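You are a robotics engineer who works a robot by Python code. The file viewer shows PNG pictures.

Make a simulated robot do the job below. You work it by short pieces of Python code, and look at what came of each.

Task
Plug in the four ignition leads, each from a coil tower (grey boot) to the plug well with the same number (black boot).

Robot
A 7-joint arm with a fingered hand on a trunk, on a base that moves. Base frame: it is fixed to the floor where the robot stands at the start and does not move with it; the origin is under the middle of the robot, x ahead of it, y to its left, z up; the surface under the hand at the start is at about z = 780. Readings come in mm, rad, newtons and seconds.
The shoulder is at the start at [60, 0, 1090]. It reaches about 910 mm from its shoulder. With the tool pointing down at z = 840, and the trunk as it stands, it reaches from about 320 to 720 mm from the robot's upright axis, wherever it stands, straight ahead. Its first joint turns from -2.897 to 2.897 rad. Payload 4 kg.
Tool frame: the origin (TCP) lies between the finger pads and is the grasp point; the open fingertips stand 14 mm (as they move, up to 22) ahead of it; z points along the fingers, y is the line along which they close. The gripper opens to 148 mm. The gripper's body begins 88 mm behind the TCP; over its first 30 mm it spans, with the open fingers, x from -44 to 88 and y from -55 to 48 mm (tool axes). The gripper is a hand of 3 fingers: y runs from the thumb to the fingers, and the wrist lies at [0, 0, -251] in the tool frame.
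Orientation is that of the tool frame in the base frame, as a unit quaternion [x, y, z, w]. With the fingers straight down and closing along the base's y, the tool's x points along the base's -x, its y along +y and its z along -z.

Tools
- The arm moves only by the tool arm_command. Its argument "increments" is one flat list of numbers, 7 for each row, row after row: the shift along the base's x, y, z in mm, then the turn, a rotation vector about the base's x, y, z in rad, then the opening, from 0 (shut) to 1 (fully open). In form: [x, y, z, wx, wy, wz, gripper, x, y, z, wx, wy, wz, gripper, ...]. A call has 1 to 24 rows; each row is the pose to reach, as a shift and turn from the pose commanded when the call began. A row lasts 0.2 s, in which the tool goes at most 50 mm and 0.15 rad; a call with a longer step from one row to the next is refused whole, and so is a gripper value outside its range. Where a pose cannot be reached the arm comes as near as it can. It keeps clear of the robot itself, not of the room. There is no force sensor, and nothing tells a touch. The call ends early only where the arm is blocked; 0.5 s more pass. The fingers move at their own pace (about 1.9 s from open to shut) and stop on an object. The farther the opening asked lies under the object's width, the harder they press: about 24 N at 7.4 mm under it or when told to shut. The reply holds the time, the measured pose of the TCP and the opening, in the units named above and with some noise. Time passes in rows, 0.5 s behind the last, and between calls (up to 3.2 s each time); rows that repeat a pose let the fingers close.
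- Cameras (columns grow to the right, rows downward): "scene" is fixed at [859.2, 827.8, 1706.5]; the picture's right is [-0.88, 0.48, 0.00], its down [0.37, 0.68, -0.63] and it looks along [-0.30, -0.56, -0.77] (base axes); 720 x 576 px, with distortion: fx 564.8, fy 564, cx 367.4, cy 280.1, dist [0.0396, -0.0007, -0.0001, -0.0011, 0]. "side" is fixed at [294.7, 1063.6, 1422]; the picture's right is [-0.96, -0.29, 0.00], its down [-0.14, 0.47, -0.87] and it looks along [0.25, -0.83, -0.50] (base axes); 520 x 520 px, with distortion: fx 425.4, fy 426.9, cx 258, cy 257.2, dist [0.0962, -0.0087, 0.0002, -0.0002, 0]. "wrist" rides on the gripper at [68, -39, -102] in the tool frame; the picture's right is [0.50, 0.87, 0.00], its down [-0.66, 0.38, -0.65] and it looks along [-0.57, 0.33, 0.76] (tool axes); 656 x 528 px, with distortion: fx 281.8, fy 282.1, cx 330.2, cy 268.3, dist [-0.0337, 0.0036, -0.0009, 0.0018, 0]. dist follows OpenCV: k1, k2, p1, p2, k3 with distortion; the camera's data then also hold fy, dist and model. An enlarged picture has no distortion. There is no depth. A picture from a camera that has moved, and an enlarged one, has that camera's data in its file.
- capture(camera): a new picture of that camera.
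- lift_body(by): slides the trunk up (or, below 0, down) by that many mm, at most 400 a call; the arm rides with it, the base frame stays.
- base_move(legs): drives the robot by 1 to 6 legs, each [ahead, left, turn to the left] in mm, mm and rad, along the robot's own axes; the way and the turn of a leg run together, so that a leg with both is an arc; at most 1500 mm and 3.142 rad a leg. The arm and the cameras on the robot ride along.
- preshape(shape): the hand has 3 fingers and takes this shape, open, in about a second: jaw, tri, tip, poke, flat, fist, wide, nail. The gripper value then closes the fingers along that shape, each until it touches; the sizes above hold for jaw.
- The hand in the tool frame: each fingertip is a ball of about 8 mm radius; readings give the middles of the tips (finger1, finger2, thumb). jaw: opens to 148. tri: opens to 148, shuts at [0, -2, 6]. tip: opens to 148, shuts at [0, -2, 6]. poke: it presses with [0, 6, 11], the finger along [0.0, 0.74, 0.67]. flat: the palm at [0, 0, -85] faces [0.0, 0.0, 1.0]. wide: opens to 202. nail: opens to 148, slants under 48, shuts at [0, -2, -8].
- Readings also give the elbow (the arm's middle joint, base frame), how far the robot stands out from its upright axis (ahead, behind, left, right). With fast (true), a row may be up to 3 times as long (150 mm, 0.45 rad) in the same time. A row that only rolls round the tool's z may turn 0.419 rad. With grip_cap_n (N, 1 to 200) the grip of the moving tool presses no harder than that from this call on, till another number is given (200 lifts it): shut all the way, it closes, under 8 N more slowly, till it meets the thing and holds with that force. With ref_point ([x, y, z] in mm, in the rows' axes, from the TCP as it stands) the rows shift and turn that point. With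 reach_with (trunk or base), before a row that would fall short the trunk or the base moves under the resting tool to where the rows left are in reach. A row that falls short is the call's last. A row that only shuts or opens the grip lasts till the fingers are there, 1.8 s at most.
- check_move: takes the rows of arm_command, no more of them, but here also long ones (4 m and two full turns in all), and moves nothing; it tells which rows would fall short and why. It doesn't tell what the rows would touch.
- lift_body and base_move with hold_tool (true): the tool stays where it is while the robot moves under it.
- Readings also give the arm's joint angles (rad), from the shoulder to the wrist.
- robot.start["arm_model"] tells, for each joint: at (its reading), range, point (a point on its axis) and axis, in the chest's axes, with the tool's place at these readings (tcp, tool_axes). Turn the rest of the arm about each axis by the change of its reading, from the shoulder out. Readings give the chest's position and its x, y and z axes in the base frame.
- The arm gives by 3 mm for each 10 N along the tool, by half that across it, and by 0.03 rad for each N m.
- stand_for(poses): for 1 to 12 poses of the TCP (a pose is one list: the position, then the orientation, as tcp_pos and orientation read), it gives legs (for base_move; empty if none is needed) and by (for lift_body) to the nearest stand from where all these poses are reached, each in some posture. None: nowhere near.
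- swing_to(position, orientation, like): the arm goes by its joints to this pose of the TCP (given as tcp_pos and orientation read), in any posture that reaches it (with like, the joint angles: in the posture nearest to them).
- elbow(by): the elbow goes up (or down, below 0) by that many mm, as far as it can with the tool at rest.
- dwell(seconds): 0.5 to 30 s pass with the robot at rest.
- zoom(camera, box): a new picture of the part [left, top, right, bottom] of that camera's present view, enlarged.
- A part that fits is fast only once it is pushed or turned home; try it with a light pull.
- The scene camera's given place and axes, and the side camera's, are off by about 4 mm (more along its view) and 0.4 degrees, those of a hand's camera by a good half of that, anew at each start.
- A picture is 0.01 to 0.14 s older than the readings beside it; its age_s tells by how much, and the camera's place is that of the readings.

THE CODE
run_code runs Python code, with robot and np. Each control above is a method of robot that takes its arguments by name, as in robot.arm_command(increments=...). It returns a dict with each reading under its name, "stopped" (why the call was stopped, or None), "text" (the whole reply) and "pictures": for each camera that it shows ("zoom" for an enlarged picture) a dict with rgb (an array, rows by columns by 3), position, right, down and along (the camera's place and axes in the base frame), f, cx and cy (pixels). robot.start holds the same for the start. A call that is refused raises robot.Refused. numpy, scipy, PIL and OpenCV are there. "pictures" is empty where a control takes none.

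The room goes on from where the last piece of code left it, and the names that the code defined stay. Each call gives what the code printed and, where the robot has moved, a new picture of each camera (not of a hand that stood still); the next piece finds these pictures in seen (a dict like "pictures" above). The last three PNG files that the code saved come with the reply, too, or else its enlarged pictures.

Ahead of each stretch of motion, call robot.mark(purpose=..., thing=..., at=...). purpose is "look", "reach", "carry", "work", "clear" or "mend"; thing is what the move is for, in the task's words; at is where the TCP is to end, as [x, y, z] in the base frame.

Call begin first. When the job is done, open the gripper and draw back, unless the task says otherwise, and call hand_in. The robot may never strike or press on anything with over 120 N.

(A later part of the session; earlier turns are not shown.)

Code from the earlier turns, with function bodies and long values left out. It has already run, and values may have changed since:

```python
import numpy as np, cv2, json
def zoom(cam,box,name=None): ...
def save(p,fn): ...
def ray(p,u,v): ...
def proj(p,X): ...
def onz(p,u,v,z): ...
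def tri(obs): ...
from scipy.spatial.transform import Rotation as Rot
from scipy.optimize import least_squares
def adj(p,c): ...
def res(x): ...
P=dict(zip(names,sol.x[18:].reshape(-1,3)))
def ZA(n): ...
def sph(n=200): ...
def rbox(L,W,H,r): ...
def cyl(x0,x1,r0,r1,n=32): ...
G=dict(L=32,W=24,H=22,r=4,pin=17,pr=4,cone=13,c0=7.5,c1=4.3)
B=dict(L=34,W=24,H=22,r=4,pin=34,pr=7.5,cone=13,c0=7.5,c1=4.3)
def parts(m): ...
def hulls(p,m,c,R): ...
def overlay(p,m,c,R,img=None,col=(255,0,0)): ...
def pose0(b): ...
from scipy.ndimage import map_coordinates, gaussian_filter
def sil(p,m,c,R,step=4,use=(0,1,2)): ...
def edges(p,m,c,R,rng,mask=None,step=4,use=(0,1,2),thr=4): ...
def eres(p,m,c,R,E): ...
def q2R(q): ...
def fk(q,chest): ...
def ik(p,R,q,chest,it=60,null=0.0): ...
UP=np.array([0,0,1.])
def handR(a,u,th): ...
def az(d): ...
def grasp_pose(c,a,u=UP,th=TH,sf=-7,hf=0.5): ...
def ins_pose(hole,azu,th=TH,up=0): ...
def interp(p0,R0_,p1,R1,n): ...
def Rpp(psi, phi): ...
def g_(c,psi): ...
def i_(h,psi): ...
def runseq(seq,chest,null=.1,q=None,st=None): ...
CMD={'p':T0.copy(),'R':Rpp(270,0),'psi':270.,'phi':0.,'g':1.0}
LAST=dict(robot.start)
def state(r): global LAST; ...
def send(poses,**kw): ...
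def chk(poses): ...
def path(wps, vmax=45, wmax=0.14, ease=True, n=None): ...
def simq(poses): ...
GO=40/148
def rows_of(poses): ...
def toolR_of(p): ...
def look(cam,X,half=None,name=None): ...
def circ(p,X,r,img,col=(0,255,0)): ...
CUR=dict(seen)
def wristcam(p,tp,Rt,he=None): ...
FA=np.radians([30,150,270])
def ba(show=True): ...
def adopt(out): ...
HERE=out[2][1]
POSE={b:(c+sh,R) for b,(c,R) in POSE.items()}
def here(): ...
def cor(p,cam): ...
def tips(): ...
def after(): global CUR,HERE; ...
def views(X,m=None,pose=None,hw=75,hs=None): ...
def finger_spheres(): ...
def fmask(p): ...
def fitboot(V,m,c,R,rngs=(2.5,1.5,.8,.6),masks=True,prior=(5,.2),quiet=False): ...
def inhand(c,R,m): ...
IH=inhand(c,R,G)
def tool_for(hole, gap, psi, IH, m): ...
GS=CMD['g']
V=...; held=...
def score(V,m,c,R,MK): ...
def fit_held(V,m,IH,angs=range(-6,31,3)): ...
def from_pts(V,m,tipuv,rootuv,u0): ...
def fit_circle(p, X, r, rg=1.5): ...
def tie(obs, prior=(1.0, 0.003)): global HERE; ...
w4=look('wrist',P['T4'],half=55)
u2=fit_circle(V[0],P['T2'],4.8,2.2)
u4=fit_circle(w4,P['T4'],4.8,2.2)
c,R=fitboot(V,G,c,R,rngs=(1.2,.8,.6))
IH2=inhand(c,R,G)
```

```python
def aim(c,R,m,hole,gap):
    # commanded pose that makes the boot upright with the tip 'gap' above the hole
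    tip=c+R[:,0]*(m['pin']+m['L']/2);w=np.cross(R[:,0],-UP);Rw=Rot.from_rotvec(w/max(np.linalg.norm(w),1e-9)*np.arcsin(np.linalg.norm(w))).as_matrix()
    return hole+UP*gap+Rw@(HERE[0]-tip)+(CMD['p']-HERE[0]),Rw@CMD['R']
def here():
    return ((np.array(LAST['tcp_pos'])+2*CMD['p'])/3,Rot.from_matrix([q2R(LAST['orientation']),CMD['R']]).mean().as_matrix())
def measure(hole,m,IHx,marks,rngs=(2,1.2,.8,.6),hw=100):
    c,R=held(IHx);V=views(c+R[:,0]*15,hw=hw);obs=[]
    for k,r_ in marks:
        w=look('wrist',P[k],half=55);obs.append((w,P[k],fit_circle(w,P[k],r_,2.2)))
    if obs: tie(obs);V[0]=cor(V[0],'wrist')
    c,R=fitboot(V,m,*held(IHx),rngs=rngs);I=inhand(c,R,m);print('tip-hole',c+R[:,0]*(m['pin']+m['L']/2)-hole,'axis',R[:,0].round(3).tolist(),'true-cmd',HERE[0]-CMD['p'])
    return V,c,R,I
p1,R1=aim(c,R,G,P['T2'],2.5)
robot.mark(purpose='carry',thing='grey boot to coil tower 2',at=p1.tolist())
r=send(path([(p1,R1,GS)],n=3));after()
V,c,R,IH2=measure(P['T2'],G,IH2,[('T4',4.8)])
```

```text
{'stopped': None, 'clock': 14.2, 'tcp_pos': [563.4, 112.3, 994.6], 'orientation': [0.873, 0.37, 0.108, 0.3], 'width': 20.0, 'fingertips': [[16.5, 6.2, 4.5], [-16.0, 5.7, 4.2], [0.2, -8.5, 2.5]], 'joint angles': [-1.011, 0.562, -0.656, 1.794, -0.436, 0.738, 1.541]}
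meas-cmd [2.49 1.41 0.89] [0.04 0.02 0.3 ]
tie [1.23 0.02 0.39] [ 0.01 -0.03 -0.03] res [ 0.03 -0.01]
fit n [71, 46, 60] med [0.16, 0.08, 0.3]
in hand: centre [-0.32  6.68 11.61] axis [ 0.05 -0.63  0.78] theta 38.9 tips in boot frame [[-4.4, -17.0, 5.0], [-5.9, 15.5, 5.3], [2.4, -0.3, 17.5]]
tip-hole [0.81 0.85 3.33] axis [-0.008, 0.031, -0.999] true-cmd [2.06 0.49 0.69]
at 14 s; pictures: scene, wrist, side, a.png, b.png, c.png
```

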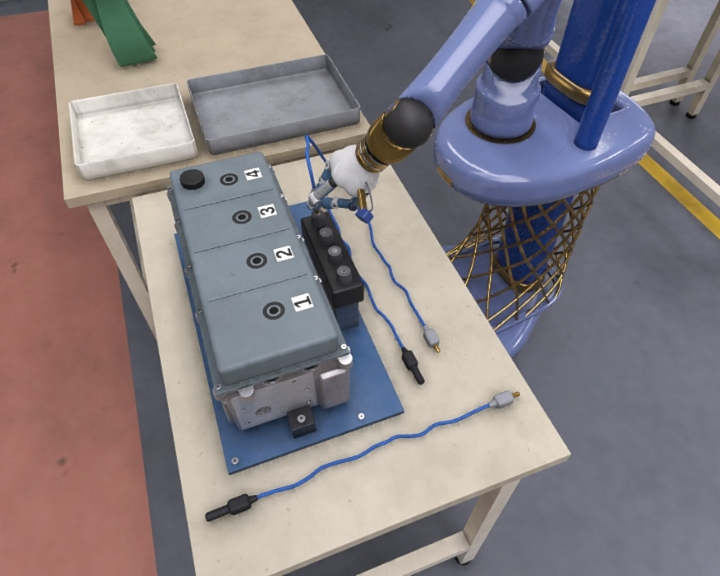

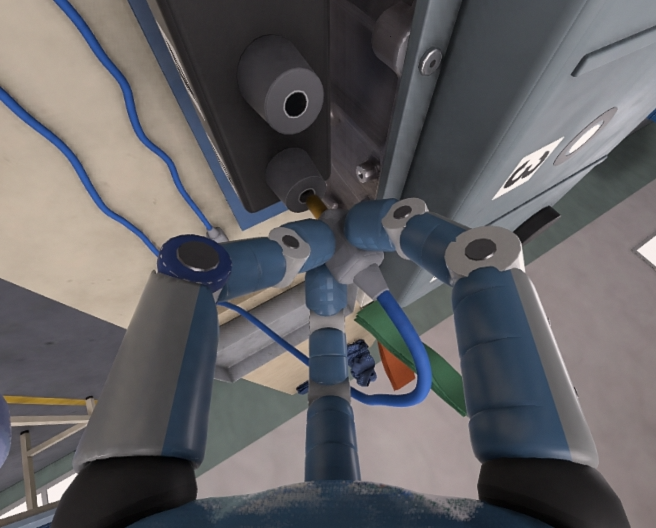

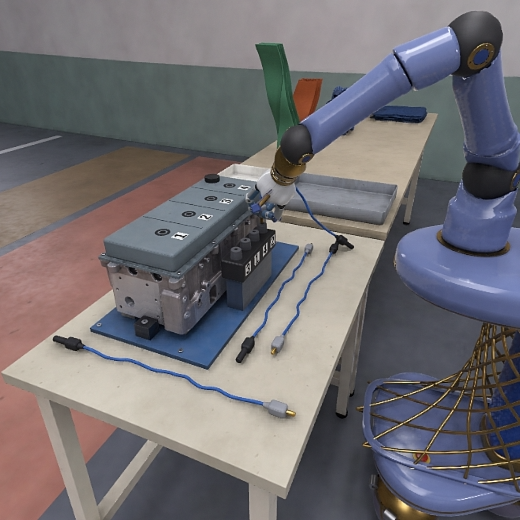

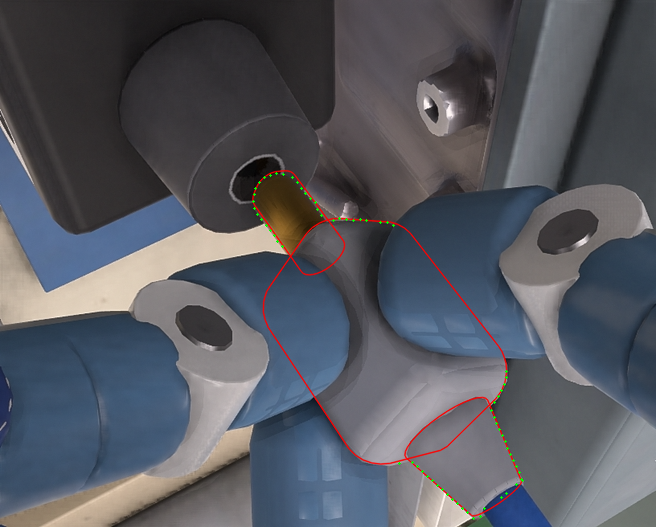

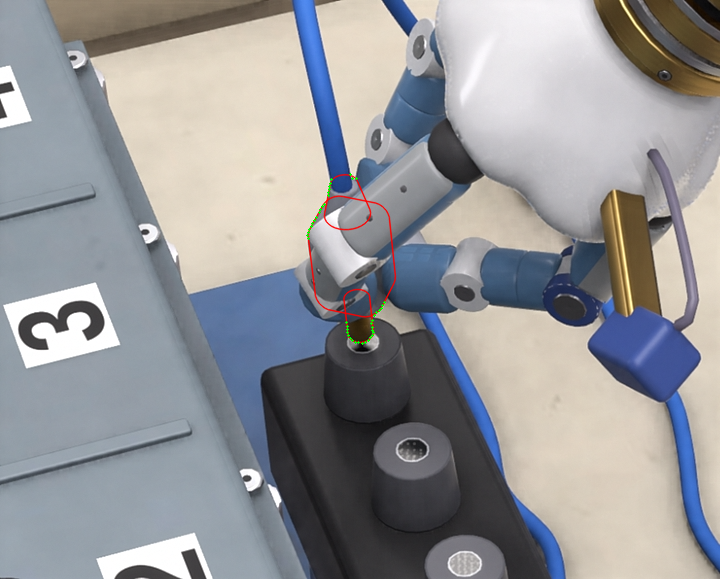

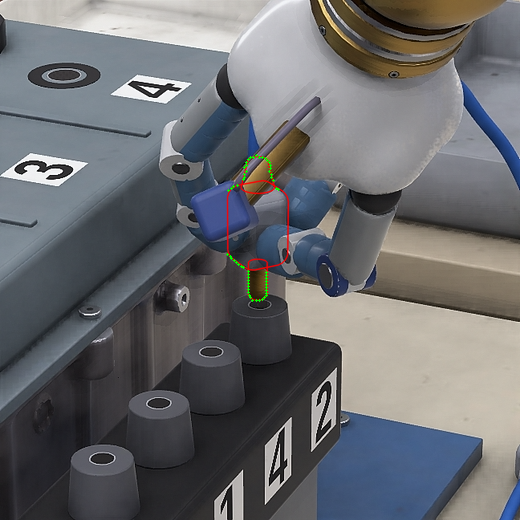

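```python
def push(c,R,m,hole,extra=2.0,step=4.5):
    tip=c+R[:,0]*(m['pin']+m['L']/2);gap=tip[2]-hole[2]
    p1,R1=aim(c,R,m,hole,min(gap,1.5));tot=min(gap,1.5)+m['pin']+extra;n=int(np.ceil(tot/step))
    return [(p1,R1,CMD['g'])]+[(p1-UP*tot*k/n,R1,CMD['g']) for k in range(1,n+1)]
ps=push(c,R,G,P['T2'])
robot.mark(purpose='work',thing='press grey boot into coil tower 2',at=ps[-1][0].tolist())
r=send(ps);after()
V,c,R,IH3=measure(P['T2'],G,IH2,[('T4',4.8)])
```

```text
{'stopped': None, 'clock': 15.8, 'tcp_pos': [558.1, 112.9, 978.3], 'orientation': [0.866, 0.37, 0.107, 0.317], 'width': 21.5, 'fingertips': [[15.6, 7.3, 4.4], [-15.4, 6.0, 3.7], [0.0, -7.2, 1.6]], 'joint angles': [-1.044, 0.609, -0.675, 1.817, -0.466, 0.707, 1.597]}
meas-cmd [-1.69  1.67  6.27] [-0.14 -0.2   0.36]
tie [-0.51  0.47 -0.76] [-0.01  0.01  0.01] res [-0.02 -0.01]
fit n [44, 24, 31] med [0.11, 0.21, 0.39]
in hand: centre [-0.75  7.25 10.04] axis [ 0.04 -0.62  0.78] theta 38.7 tips in boot frame [[-3.8, -16.6, 3.2], [-4.7, 14.4, 5.1], [2.5, -0.9, 16.5]]
tip-hole [ -3.93   0.27 -15.73] axis [-0.006, -0.012, -1.0] true-cmd [-1.07  1.03  1.33]
at 16 s; pictures: scene, wrist, side, a.png, b.png, c.png
```

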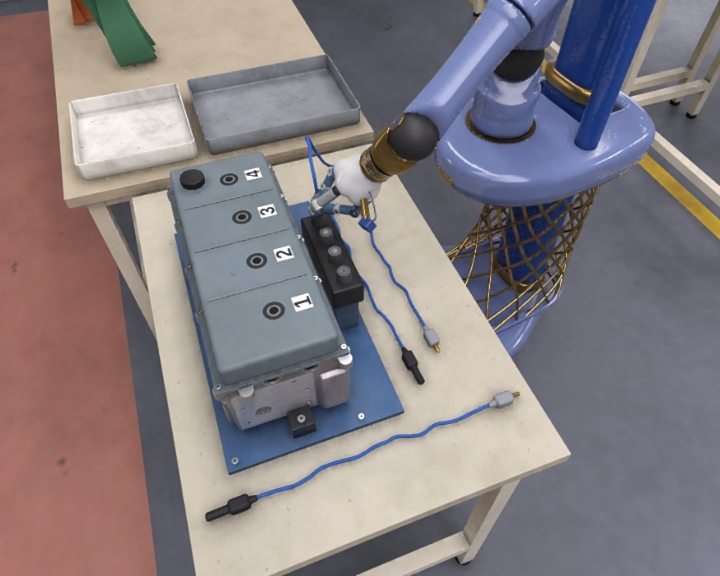

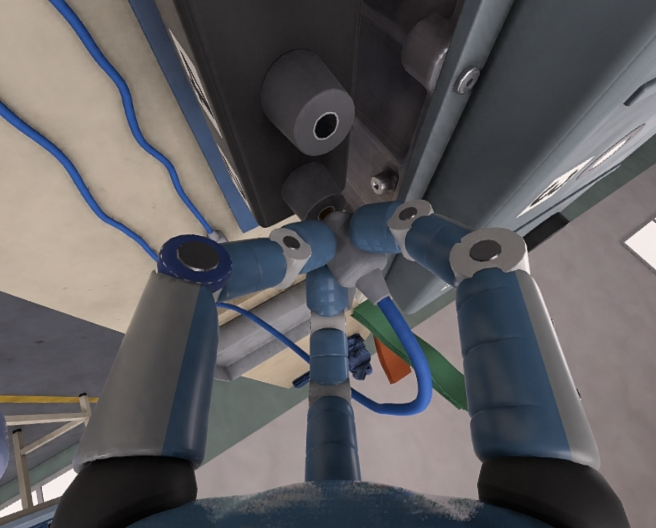

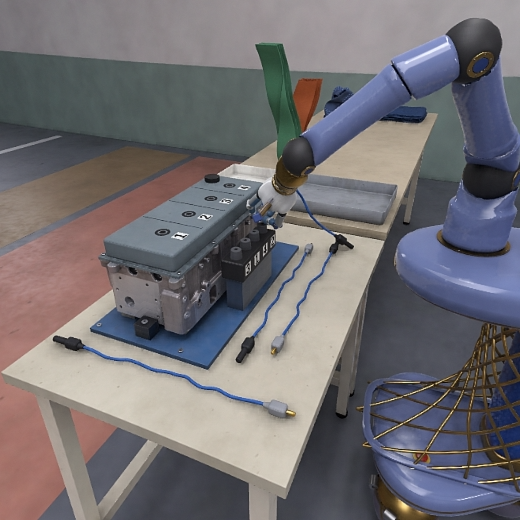

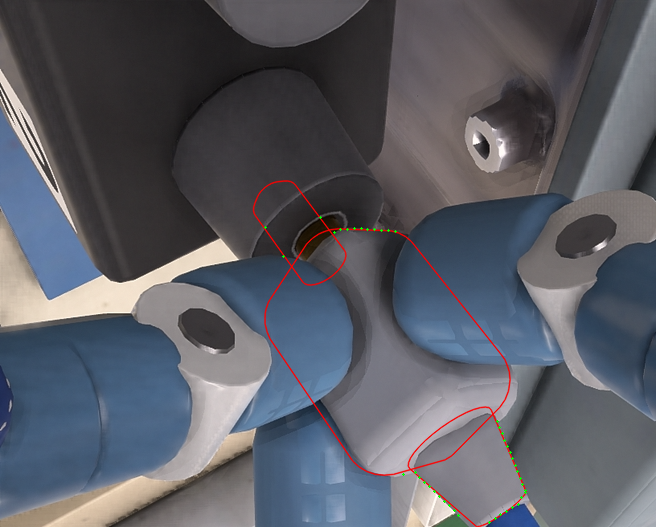

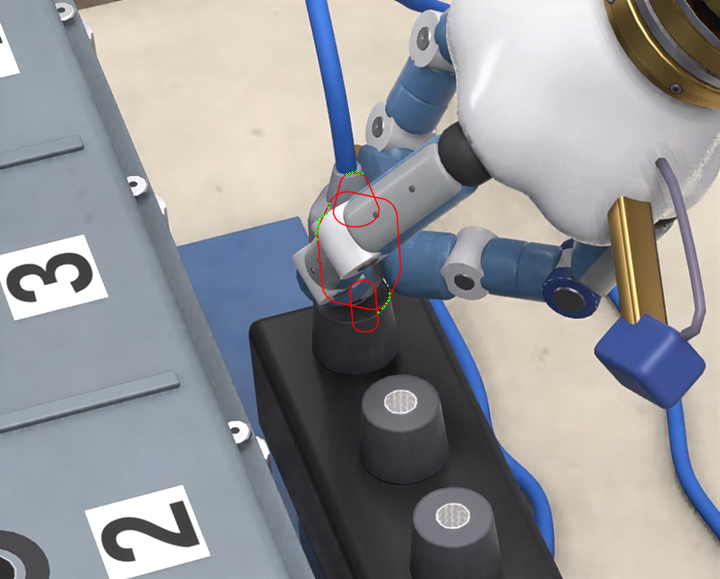

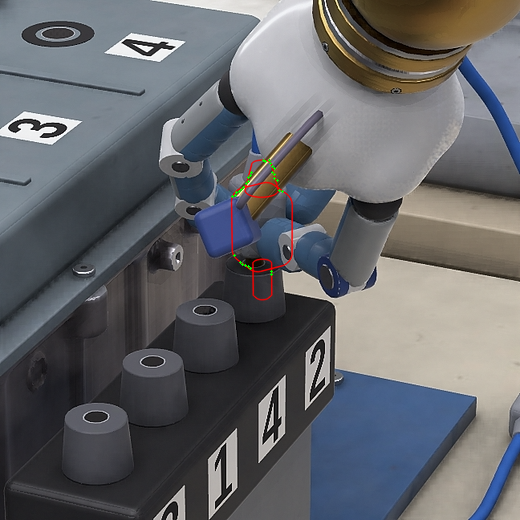

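```python
def here():
    p=np.array(LAST['tcp_pos']);d=np.linalg.norm(p-CMD['p'])
    return (p if d>3 else (p+CMD['p'])/2,q2R(LAST['orientation']) if d>3 else Rot.from_matrix([q2R(LAST['orientation']),CMD['R']]).mean().as_matrix())
HERE=here()
w=look('wrist',P['T4'],half=55);u4=fit_circle(w,P['T4'],4.8,2.5)
tie([(w,P['T4'],u4),(V[0],P['T2'],np.array([319.5,237.]))],prior=(1.5,.003));V[0]=cor(V[0],'wrist')
print(tri([(V[0],503,511),(V[1],346,171)]), P['T2'])
def seated(V,m,hole,R,depth0=None):
    MK=[fmask(p) for p in V];best=[]
    for g in np.arange(-3,14,1.):
        best.append((score(V,m,hole+UP*(g+m['L']/2),R,MK),g))
    return best
Rup=np.c_[-UP,np.cross(az(135),-UP),az(135)]
sc=seated(V,G,P['T2'],Rup);print([(round(a),b) for a,b in sc]);g=max(sc)[1]
c,R=fitboot(V,G,P['T2']+UP*(g+17),Rup,rngs=(1.2,.8,.6));inhand(c,R,G);print('face-hole',c+R[:,0]*17-P['T2'],R[:,0].round(3).tolist(),HERE[0]-CMD['p'])
```

```text
tie [ 2.26 -1.96 -0.94] [ 0.02 -0.01  0.07] res [-0.04  0.08  0.05 -0.1 ]
(array([ 568.42,  102.53, 1003.66]), [0.1, 0.1]) [570.29 102.51 952.87]
[(44, np.float64(-3.0)), (30, np.float64(-2.0)), (29, np.float64(-1.0)), (31, np.float64(0.0)), (37, np.float64(1.0)), (32, np.float64(2.0)), (41, np.float64(3.0)), (47, np.float64(4.0)), (52, np.float64(5.0)), (52, np.float64(6.0)), (51, np.float64(7.0)), (42, np.float64(8.0)), (43, np.float64(9.0)), (36, np.float64(10.0)), (40, np.float64(11.0)), (35, np.float64(12.0)), (47, np.float64(13.0))]
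fit n [35, 37, 31] med [0.39, 0.15, 0.33]
in hand: centre [ 0.67  8.28 10.12] axis [ 0.03 -0.59  0.81] theta 36.3 tips in boot frame [[-3.6, -15.2, 3.3], [-4.3, 15.6, 6.6], [2.3, -0.3, 17.5]]
face-hole [-0.12 -1.03  4.84] [0.018, -0.049, -0.999] [ 0.57 -0.29  5.33]
at 16 s; pictures: a.png, b.png, c.png
```

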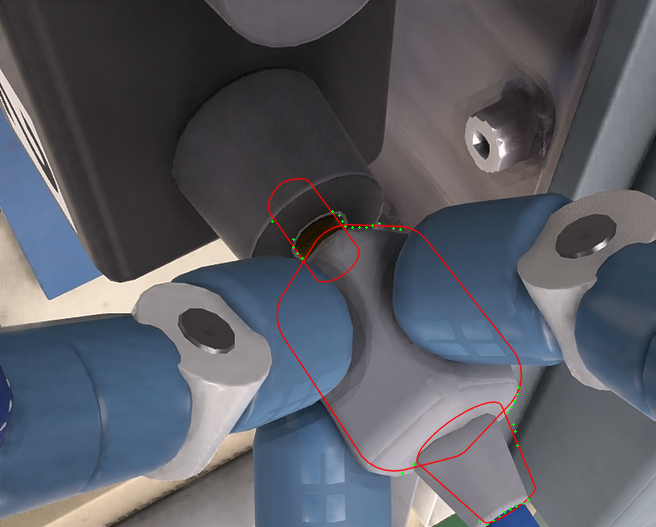

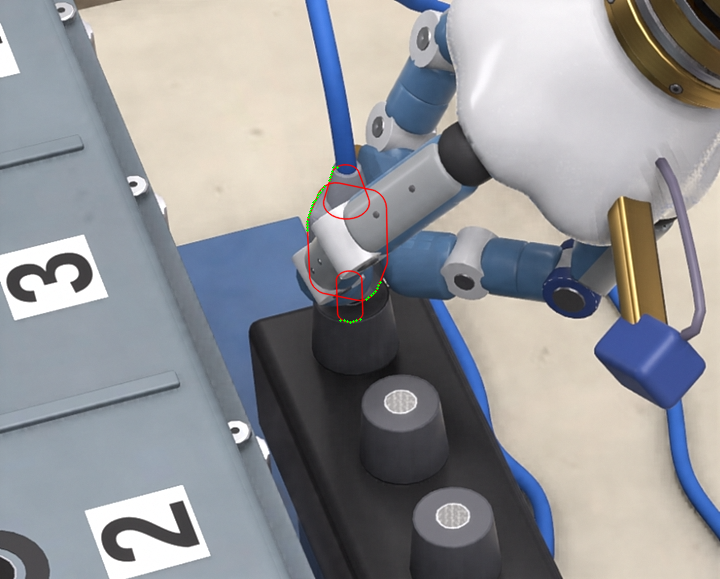

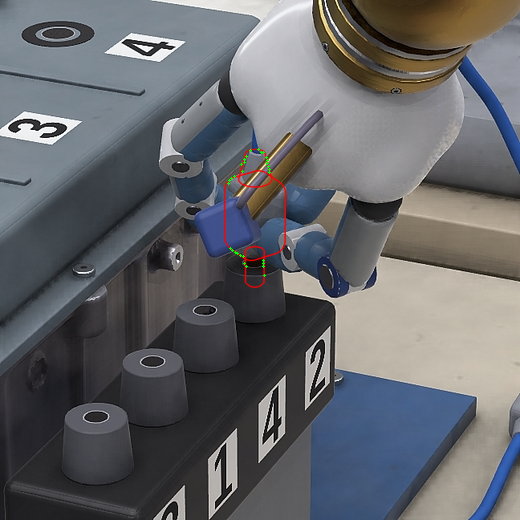

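```python
p1=CMD['p']+np.array([.5,-.3,0]);R1=CMD['R']
ps=[(p1-UP*k,R1,GS) for k in(2,4,6)]
robot.mark(purpose='work',thing='press grey boot into coil tower 2',at=ps[-1][0].tolist())
r=send(ps);after()
def seatview(hole,m,psi):
    V=views(hole+UP*20,hw=100);Ru=np.c_[-UP,np.cross(az(psi),-UP),az(psi)]
    for n,p in zip('abc',V):
        im=np.ascontiguousarray(p['rgb']).copy()
        for hgt,col in((0,(0,255,0)),(m['L']+m['cone'],(255,0,0))):
            q=proj(p,hole+UP*hgt);cv2.circle(im,(int(round(q[0])),int(round(q[1]))),2,col,-1)
        save(im,n+'.png')
    return V
V=seatview(P['T2'],G,135)
```

```text
{'stopped': None, 'clock': 16.9, 'tcp_pos': [560.0, 112.2, 971.9], 'orientation': [0.866, 0.369, 0.107, 0.319], 'width': 21.7, 'fingertips': [[15.4, 7.0, 2.9], [-16.1, 4.7, 2.9], [-0.1, -5.2, -0.5]], 'joint angles': [-1.04, 0.621, -0.674, 1.817, -0.464, 0.698, 1.602]}
meas-cmd [-0.29  1.27  5.87] [-0.33 -0.32  0.23]
at 17 s; pictures: scene, wrist, side, a.png, b.png, c.png
```

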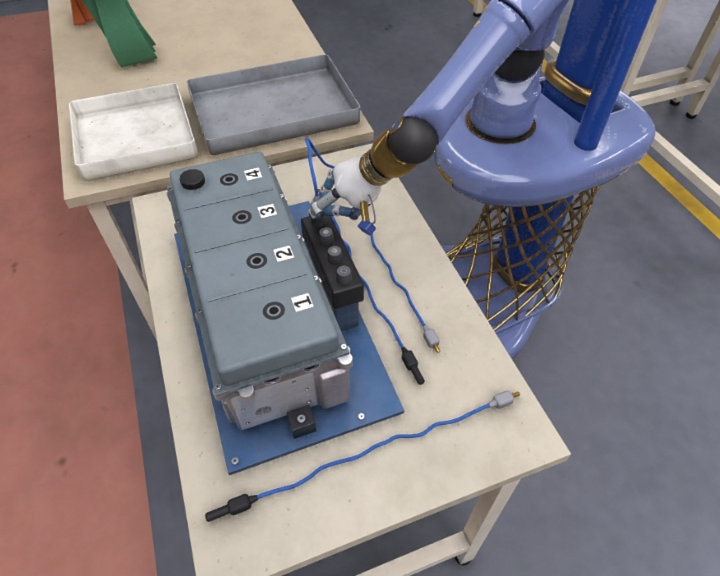

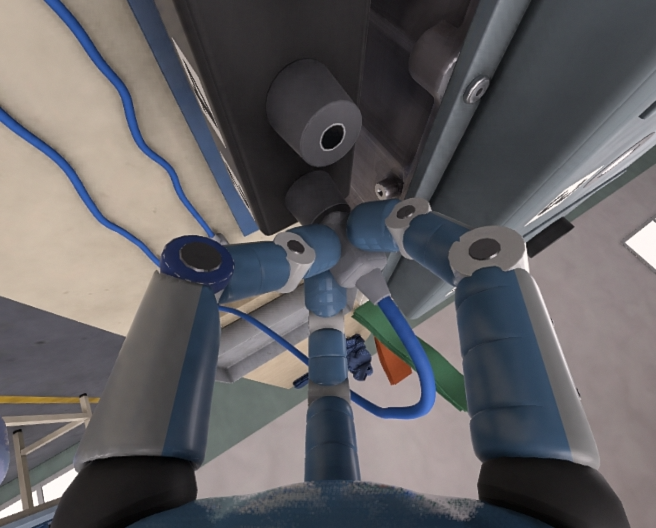

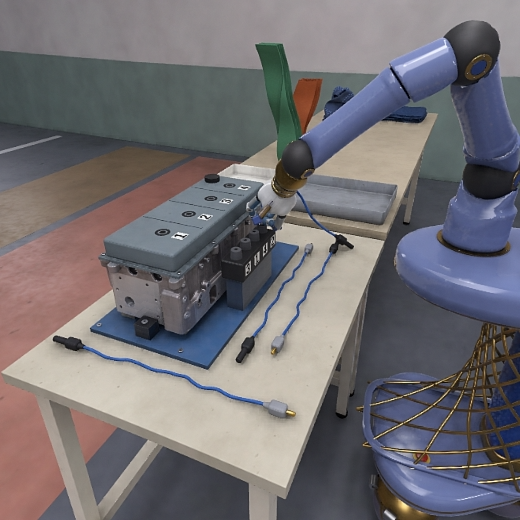

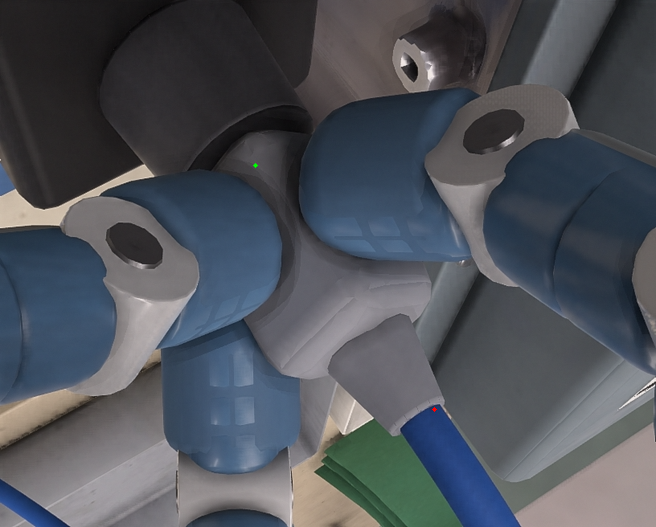

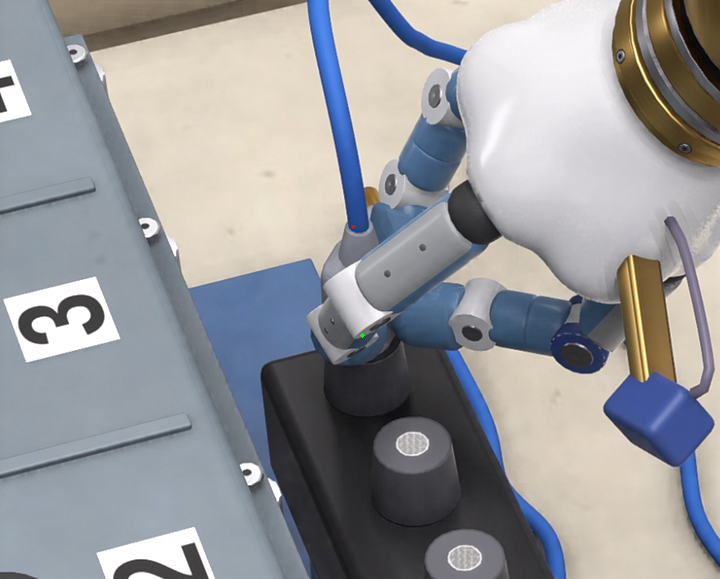

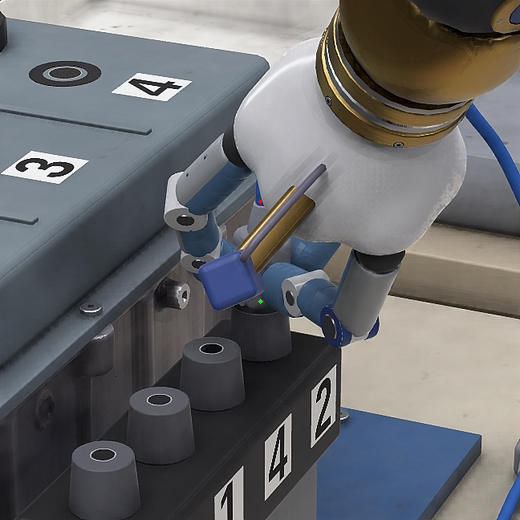

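```python
print('pressed root',tri([(V[0],421,416),(V[1],358,229)])[0]-P['T2'])
p1=CMD['p'].copy()
ps=[(p1+UP*k,R1,GS) for k in(6,10.5)]
robot.mark(purpose='work',thing='light pull on grey boot in coil tower 2',at=ps[-1][0].tolist())
r=send(ps);after()
V=seatview(P['T2'],G,135)
```

```text
pressed root [-1.59  0.72 45.54]
{'stopped': None, 'clock': 17.9, 'tcp_pos': [561.3, 110.5, 974.9], 'orientation': [0.868, 0.371, 0.104, 0.314], 'width': 21.2, 'fingertips': [[15.7, 4.7, 4.0], [-16.3, 2.3, 3.3], [-0.6, -6.2, -0.2]], 'joint angles': [-1.033, 0.609, -0.67, 1.813, -0.459, 0.707, 1.587]}
meas-cmd [ 1.01 -0.43 -1.63] [0.09 0.29 0.3 ]
at 18 s; pictures: scene, wrist, side, a.png, b.png, c.png
```

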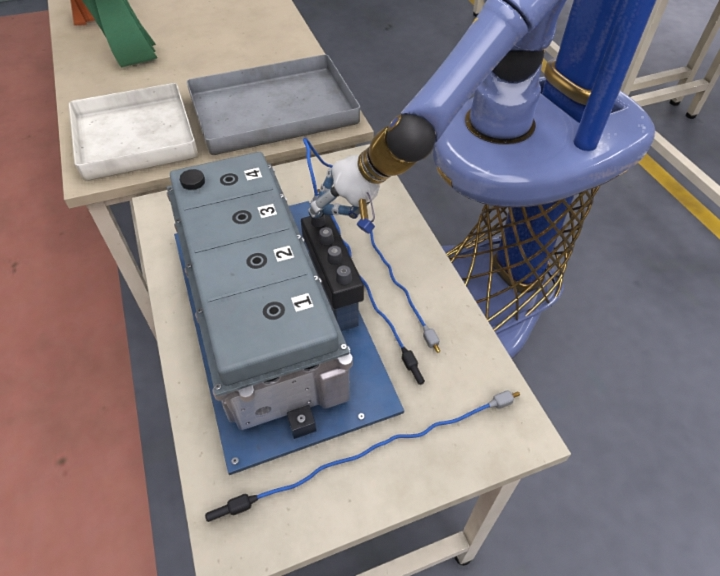

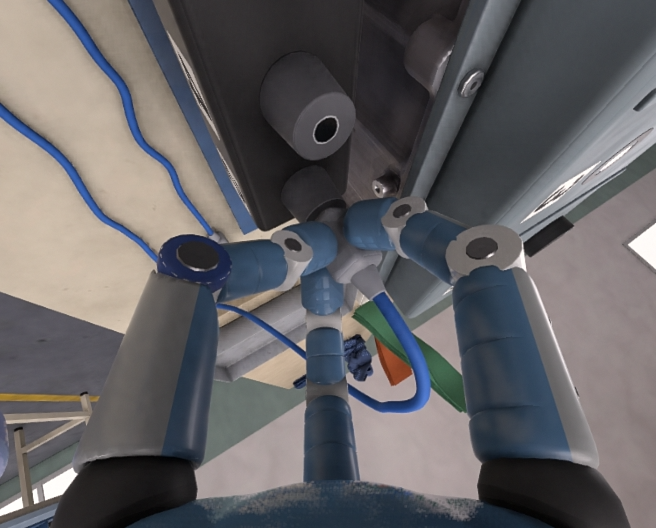

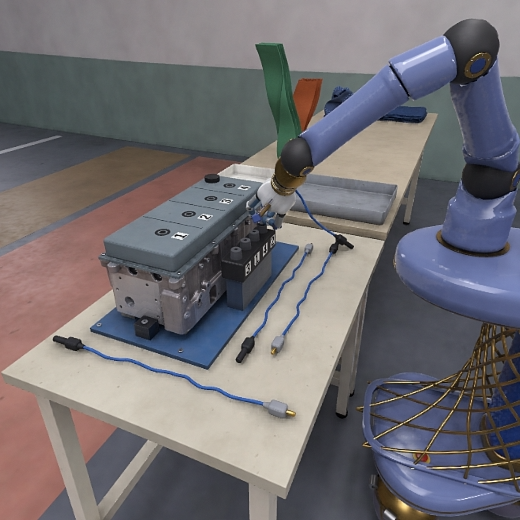

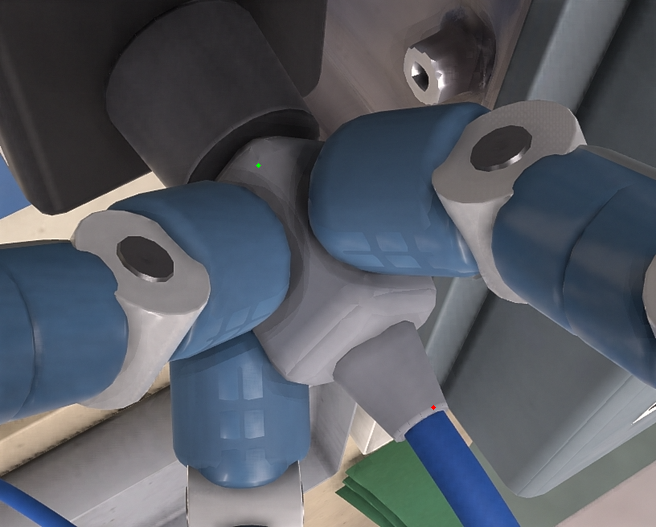

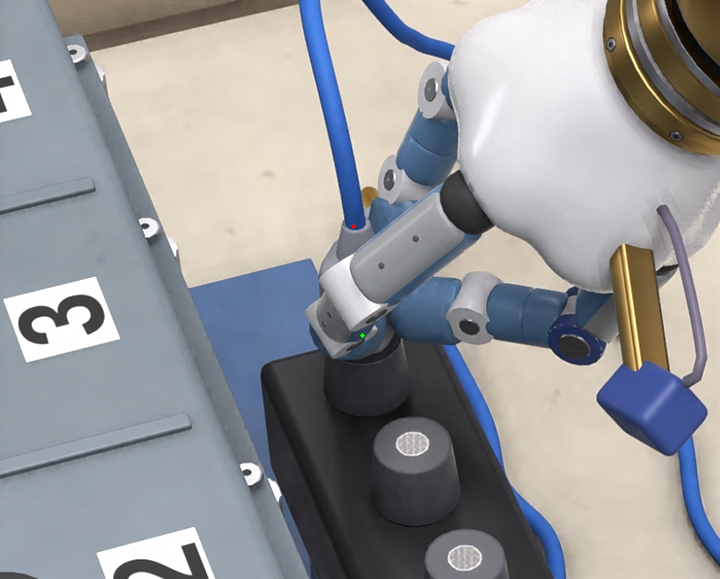

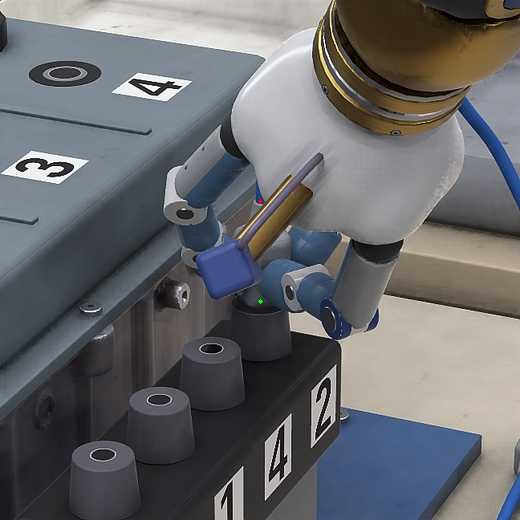

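```python
a=look('side',np.array([385,-100,800.]),name='x1');save(a,'a.png')
b=look('side',np.array([450,0,930.]),half=90);save(b,'b.png')
save(cor(zoom('scene',[280,110,420,222]),'scene'),'c.png')
```

```text
at 18 s; pictures: a.png, b.png, c.png
```

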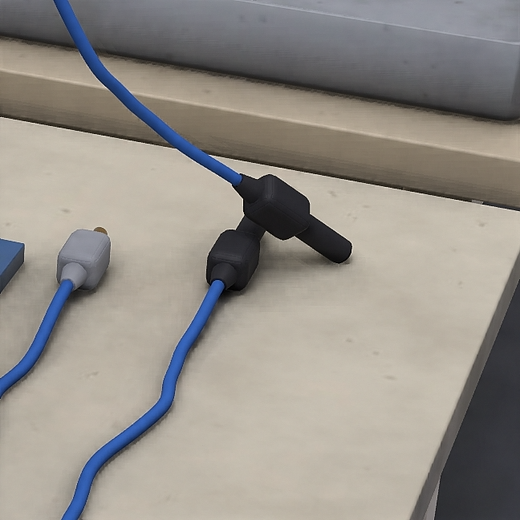

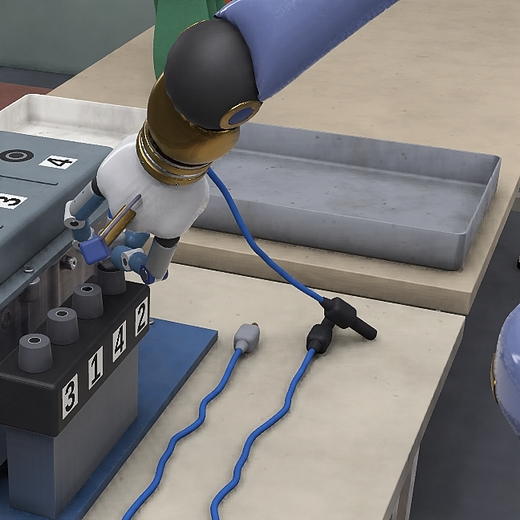

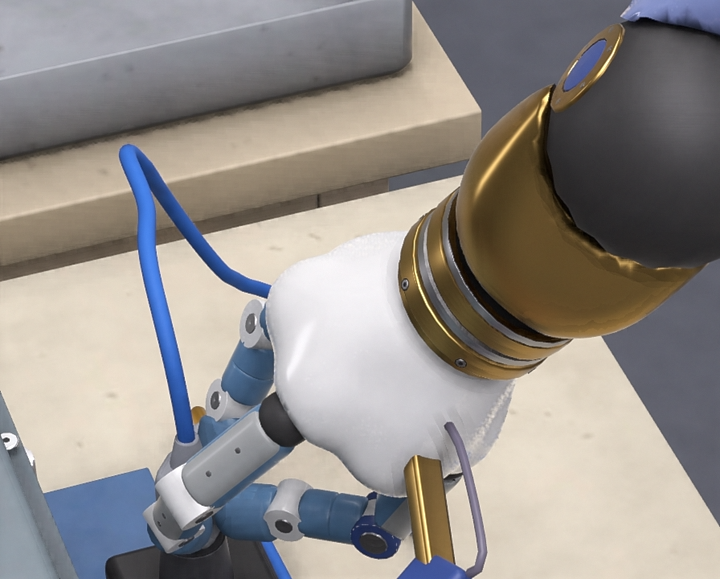

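```python
t=onz(a,343,252,787.5);o,d=ray(a,238,180)
bq=d@(o-t);disc=bq**2-((o-t)@(o-t)-80.5**2)
for s in(-bq-np.sqrt(disc),-bq+np.sqrt(disc)):
    ro=o+s*d;ax=(t-ro)/80.5;print(t,ro,ax,np.degrees(np.arctan2(ax[1],ax[0])),np.degrees(np.arcsin(-ax[2])))
ro=o+(-bq-np.sqrt(disc))*d;ax=(t-ro)/80.5;u=UP-ax*(UP@ax);u/=np.linalg.norm(u)
def rollscan(V,m,c,R,masks=True):
    MK=[fmask(p) if masks else None for p in V];res=[]
    for ang in range(-45,45,15):
        k=fitboot(V,m,c,Rot.from_rotvec(R[:,0]*np.radians(ang)).as_matrix()@R,rngs=(2,1,.6),masks=masks,quiet=True,prior=(1.5,.2));res.append((score(V,m,*k,MK),ang,k))
    print([(round(s),an) for s,an,_ in res]);return fitboot(V,m,*max(res,key=lambda x:x[0])[2],rngs=(.6,),masks=masks,prior=(1.5,.2))
def desc(c,R):
    ax=R[:,0];u=UP-ax*(UP@ax);u/=np.linalg.norm(u)
    print('centre',c,'azimuth %.1f dip %.1f roll %.1f'%(np.degrees(np.arctan2(ax[1],ax[0]))%360,np.degrees(np.arcsin(-ax[2])),np.degrees(np.arctan2(np.cross(u,R[:,2])@ax,u@R[:,2]))),'up face',R[:,2])
c,R=rollscan([a],B,ro+ax*29,np.c_[ax,np.cross(u,ax),u],masks=False);desc(c,R)
im=overlay(a,B,c,R);save(cv2.resize(np.hstack([im[140:300,200:380],a['rgb'][140:300,200:380]]),None,fx=4,fy=4,interpolation=cv2.INTER_CUBIC),'a.png')
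CB=(c,R)
```

```text
[ 347.76 -145.36  787.5 ] [ 402.42 -113.66  837.38] [-0.68 -0.39 -0.62] -149.88512987317887 38.29345557594786
[ 347.76 -145.36  787.5 ] [ 409.94 -195.68  796.57] [-0.77  0.63 -0.11] 141.0165982634926 6.46832242621301
[(80, -45), (78, -30), (80, -15), (86, 0), (86, 15), (89, 30)]
fit n [103] med [0.13]
centre [ 383.   -126.64  818.21] azimuth 209.8 dip 38.3 roll 30.0 up face [-0.71  0.17  0.68]
at 18 s; pictures: a.png
```

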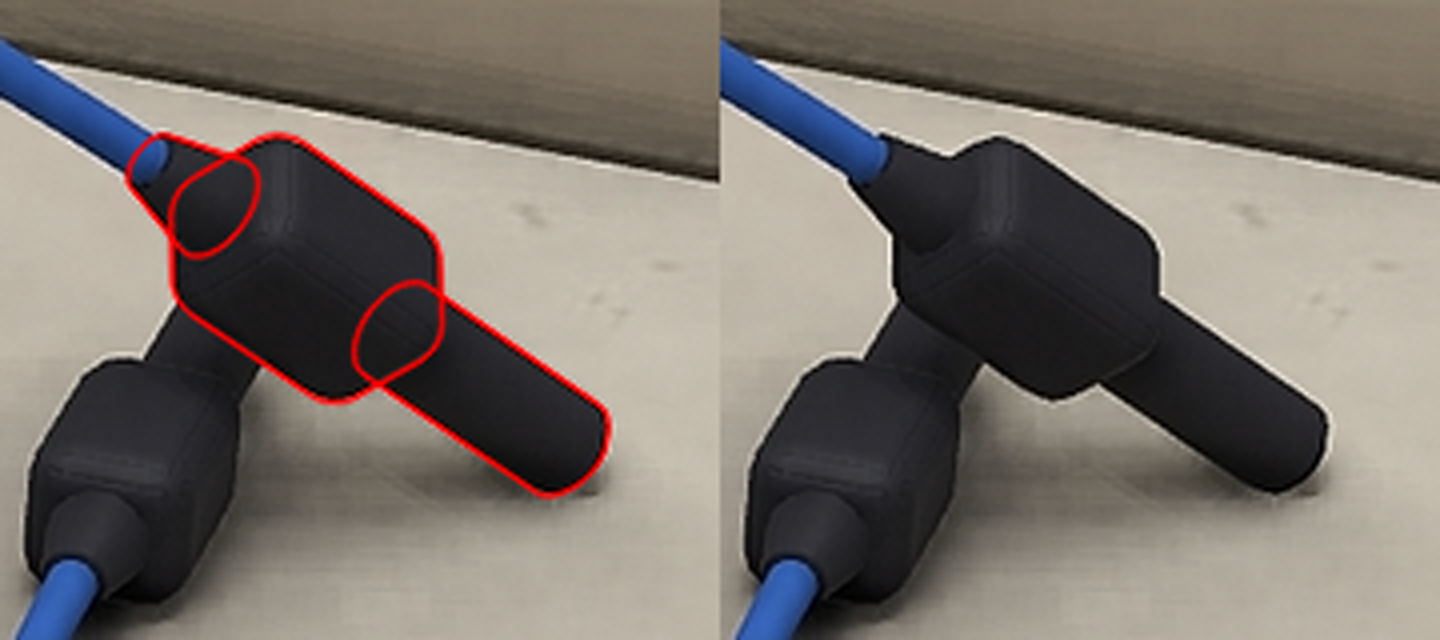

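```python
pg,Rg=grasp_pose(CB[0],CB[1][:,0],CB[1][:,2],sf=-6,hf=2)
pre=pg-Rg[:,2]*55
p0,Rr=CMD['p']-UP*1.5,CMD['R']
rel=[(p0,Rr,GO)]
def leave(p0,Rr,d=45): return p0-Rr[:,2]*d
def withstart(first,wps,**kw):
    keep=dict(CMD);CMD.update(p=first[-1][0],R=first[-1][1],g=first[-1][2]);out=first+path(wps,**kw);CMD.update(keep);return out
def mid(Ra,Rb,s): return Rot.from_rotvec(Rot.from_matrix(Rb@Ra.T).as_rotvec()*s).as_matrix()@Ra
ps=withstart(rel*2,[(leave(p0,Rr),Rr,GO),(np.array([440,75,1000.]),mid(Rr,Rg,.5),GO),(pre-Rg[:,2]*45+[-10,10,0],mid(Rr,Rg,.95),GO),(pre,Rg,GO)],vmax=38,wmax=.13)
print(pg,pre);simq(ps);r=chk(ps)
if 'would fall short' not in r['text']:
    robot.mark(purpose='reach',thing='black boot of the lead on tower 2',at=pg.tolist())
    r=send(ps);after()
    V=views(CB[0]+CB[1][:,0]*8,hw=75)
    c,R=fitboot(V,B,*CB,rngs=(3,2,1,.6));desc(c,R)
```

```text
[ 374.98 -123.05  829.78] [ 376.56 -100.96  880.12]
16 rows; end q [-0.54  0.45 -0.61  2.34 -0.37  0.47  0.16] min q6 0.47 err 0.0
every row is in reach
fingertips at the last pose, as now bent (base frame): [[379.0, -87.0, 870.0], [382.0, -116.0, 883.0], [370.0, -102.0, 881.0]]
{'stopped': None, 'clock': 21.6, 'tcp_pos': [376.2, -99.7, 879.8], 'orientation': [0.635, 0.744, -0.167, 0.124], 'width': 39.9, 'fingertips': [[23.8, 13.7, 6.0], [-24.3, 14.1, 6.7], [0.2, -27.9, 5.8]], 'joint angles': [-0.546, 0.45, -0.604, 2.344, -0.375, 0.469, 0.169]}
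meas-cmd [-0.36  1.26 -0.32] [-0.27 -0.02  0.1 ]
fit n [162, 61, 80] med [0.11, 0.13, 0.13]
centre [ 384.05 -135.56  814.27] azimuth 207.2 dip 38.2 roll 21.1 up face [-0.68  0.06  0.73]
at 22 s; pictures: scene, wrist, side, a.png, b.png, c.png
```

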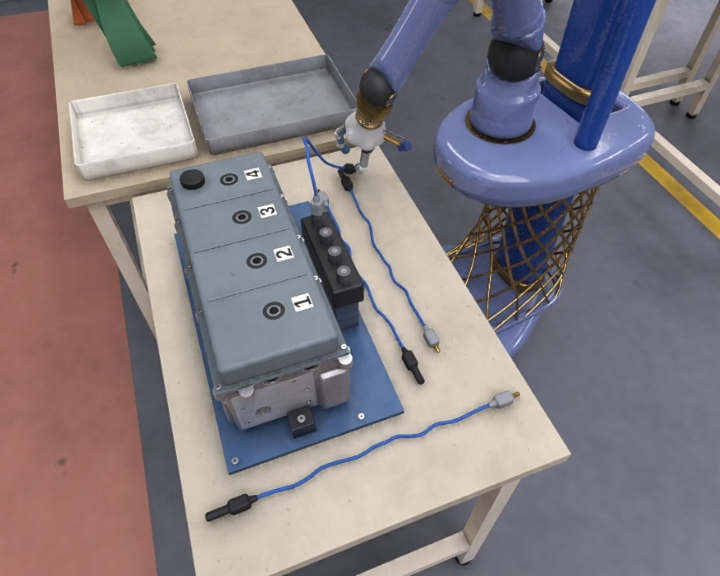

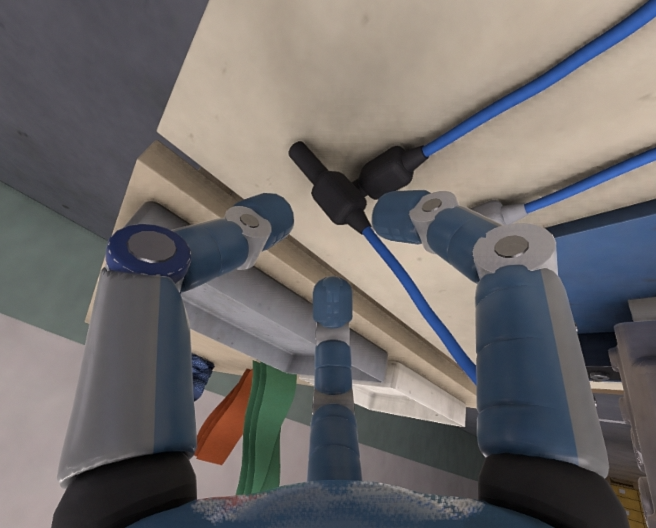

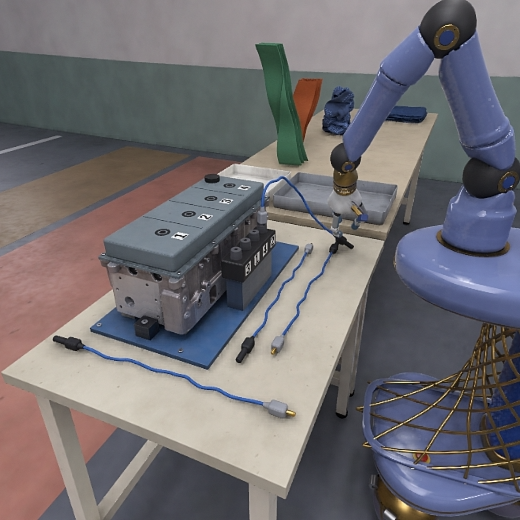

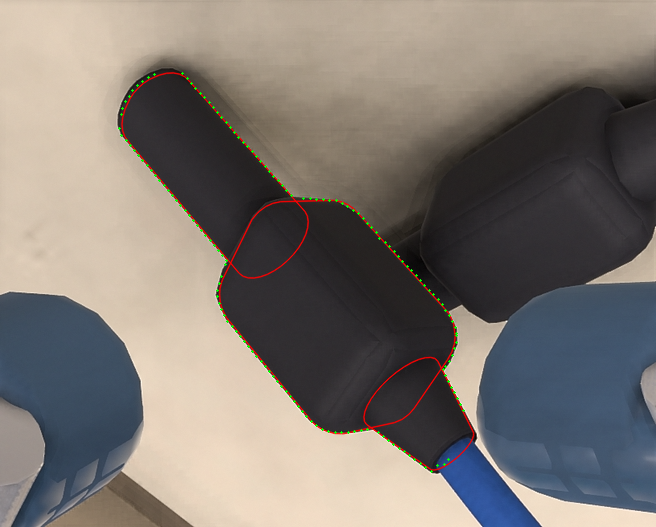

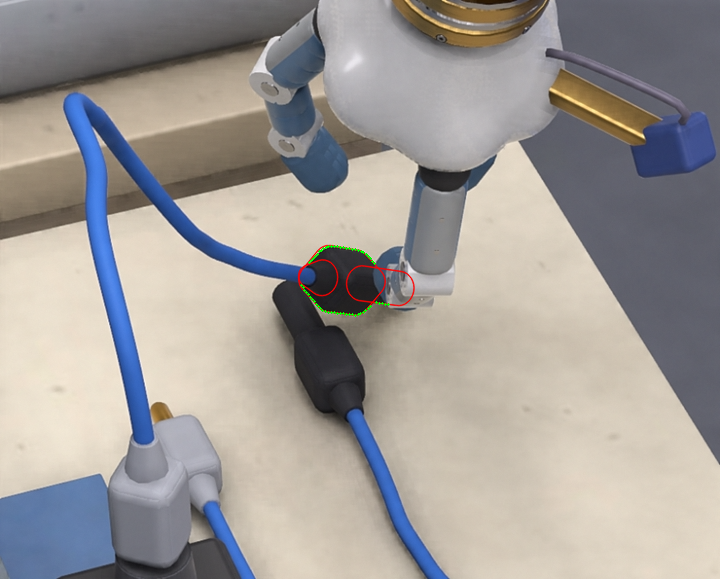

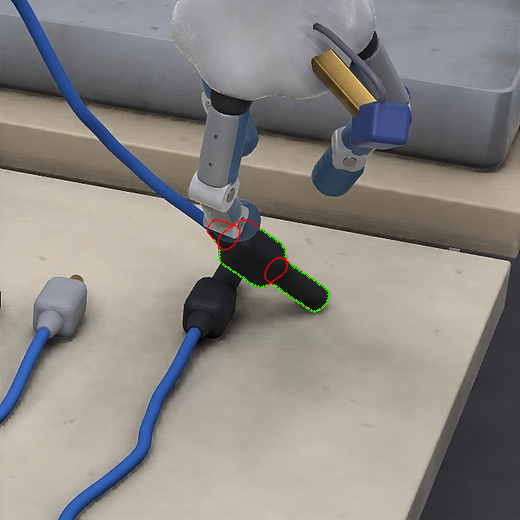

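```python
CB=(c,R);pg,Rg=grasp_pose(c,R[:,0],R[:,2],sf=-6,hf=2)
def hand_spheres(p,R,t=28):
    out=[]
    for f in range(3):
        e=np.array([np.cos(FA[f]),np.sin(FA[f]),0]);tp=e*t+UP*6;d=(e*.74-UP*.67) if f<2 else (e*.5-UP*.86)
        j=tp+d*23;k=e*(t*.6+38)+UP*-43
        out+=[(tp+(j-tp)*s,10) for s in(.08,.4,.7,1)]+[(j+(k-j)*s,10.5) for s in(.33,.66,1)]+[(k+(e*38-UP*91-k)*s,12) for s in(.25,.5,.75,1)]
    out+=[(np.array([0,0,-115.]),50),(np.array([0,0,-160.]),38),(np.array([0,0,-205.]),42),(np.array([0,0,-251.]),48),(np.array([76,-44,-112.]),22),(np.array([48,-28,-120.]),12)]
    return p+np.array([o[0] for o in out])@R.T,np.array([o[1] for o in out])
def dbox(X,c,R,h):
    q=abs((X-c)@R)-h;return np.linalg.norm(np.maximum(q,0),axis=1)+np.minimum(q.max(1),0)
X,rr=hand_spheres(pg,Rg);cb,Rb=POSE['Bb']
print('to Bb body',(dbox(X,cb,Rb,np.array([17,11,11]))-rr).min(),'stem',(dbox(X,cb+Rb[:,0]*34,Rb,np.array([17,7,7]))-rr).min(),'table',(X[:,2]-rr-780.7).min())
```

```text
to Bb body 2.136902310463162 stem 16.88414244145269 table 22.23883267074598
at 22 s; pictures: none, as the robot has not moved
```

```python
def grasp(pg,Rg,thing,lift=0):
    ps=path([(pg+UP*lift,Rg,38/148)],vmax=17,wmax=.08)
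    ps+=[(pg+UP*lift/2,Rg,30/148),(pg,Rg,GS),(pg,Rg,GS)]
    robot.mark(purpose='reach',thing=thing,at=pg.tolist())
    r=send(ps);after()
grasp(pg,Rg,'black boot of the lead on tower 2')
V=views(CB[0]+CB[1][:,0]*10,hw=100)
c,R=fitboot(V,B,CB[0]+CB[1][:,2]*2,CB[1],rngs=(3,2,1,.6));desc(c,R);IH=inhand(c,R,B)
```

```text
{'stopped': None, 'clock': 24.9, 'tcp_pos': [375.8, -134.0, 827.2], 'orientation': [0.617, 0.771, -0.141, 0.071], 'width': 21.0, 'fingertips': [[16.4, 6.3, 4.2], [-16.4, 6.3, 5.0], [0.1, -9.1, 2.9]], 'joint angles': [-0.197, 0.576, -0.414, 2.293, -0.291, 0.34, -0.103]}
meas-cmd [-0.79 -0.36  0.61] [-0.01 -0.05  0.05]
fit n [102, 25, 42] med [0.06, 0.08, 0.26]
centre [ 381.99 -136.14  817.36] azimuth 207.9 dip 41.3 roll 20.5 up face [-0.71  0.02  0.7 ]
in hand: centre [-0.78  6.4   9.39] axis [ 0.01 -0.63  0.78] theta 39.0 tips in boot frame [[-3.8, -17.3, 3.0], [-3.5, 15.5, 3.1], [4.7, -1.1, 16.1]]
at 25 s; pictures: scene, wrist, side, a.png, b.png, c.png
```

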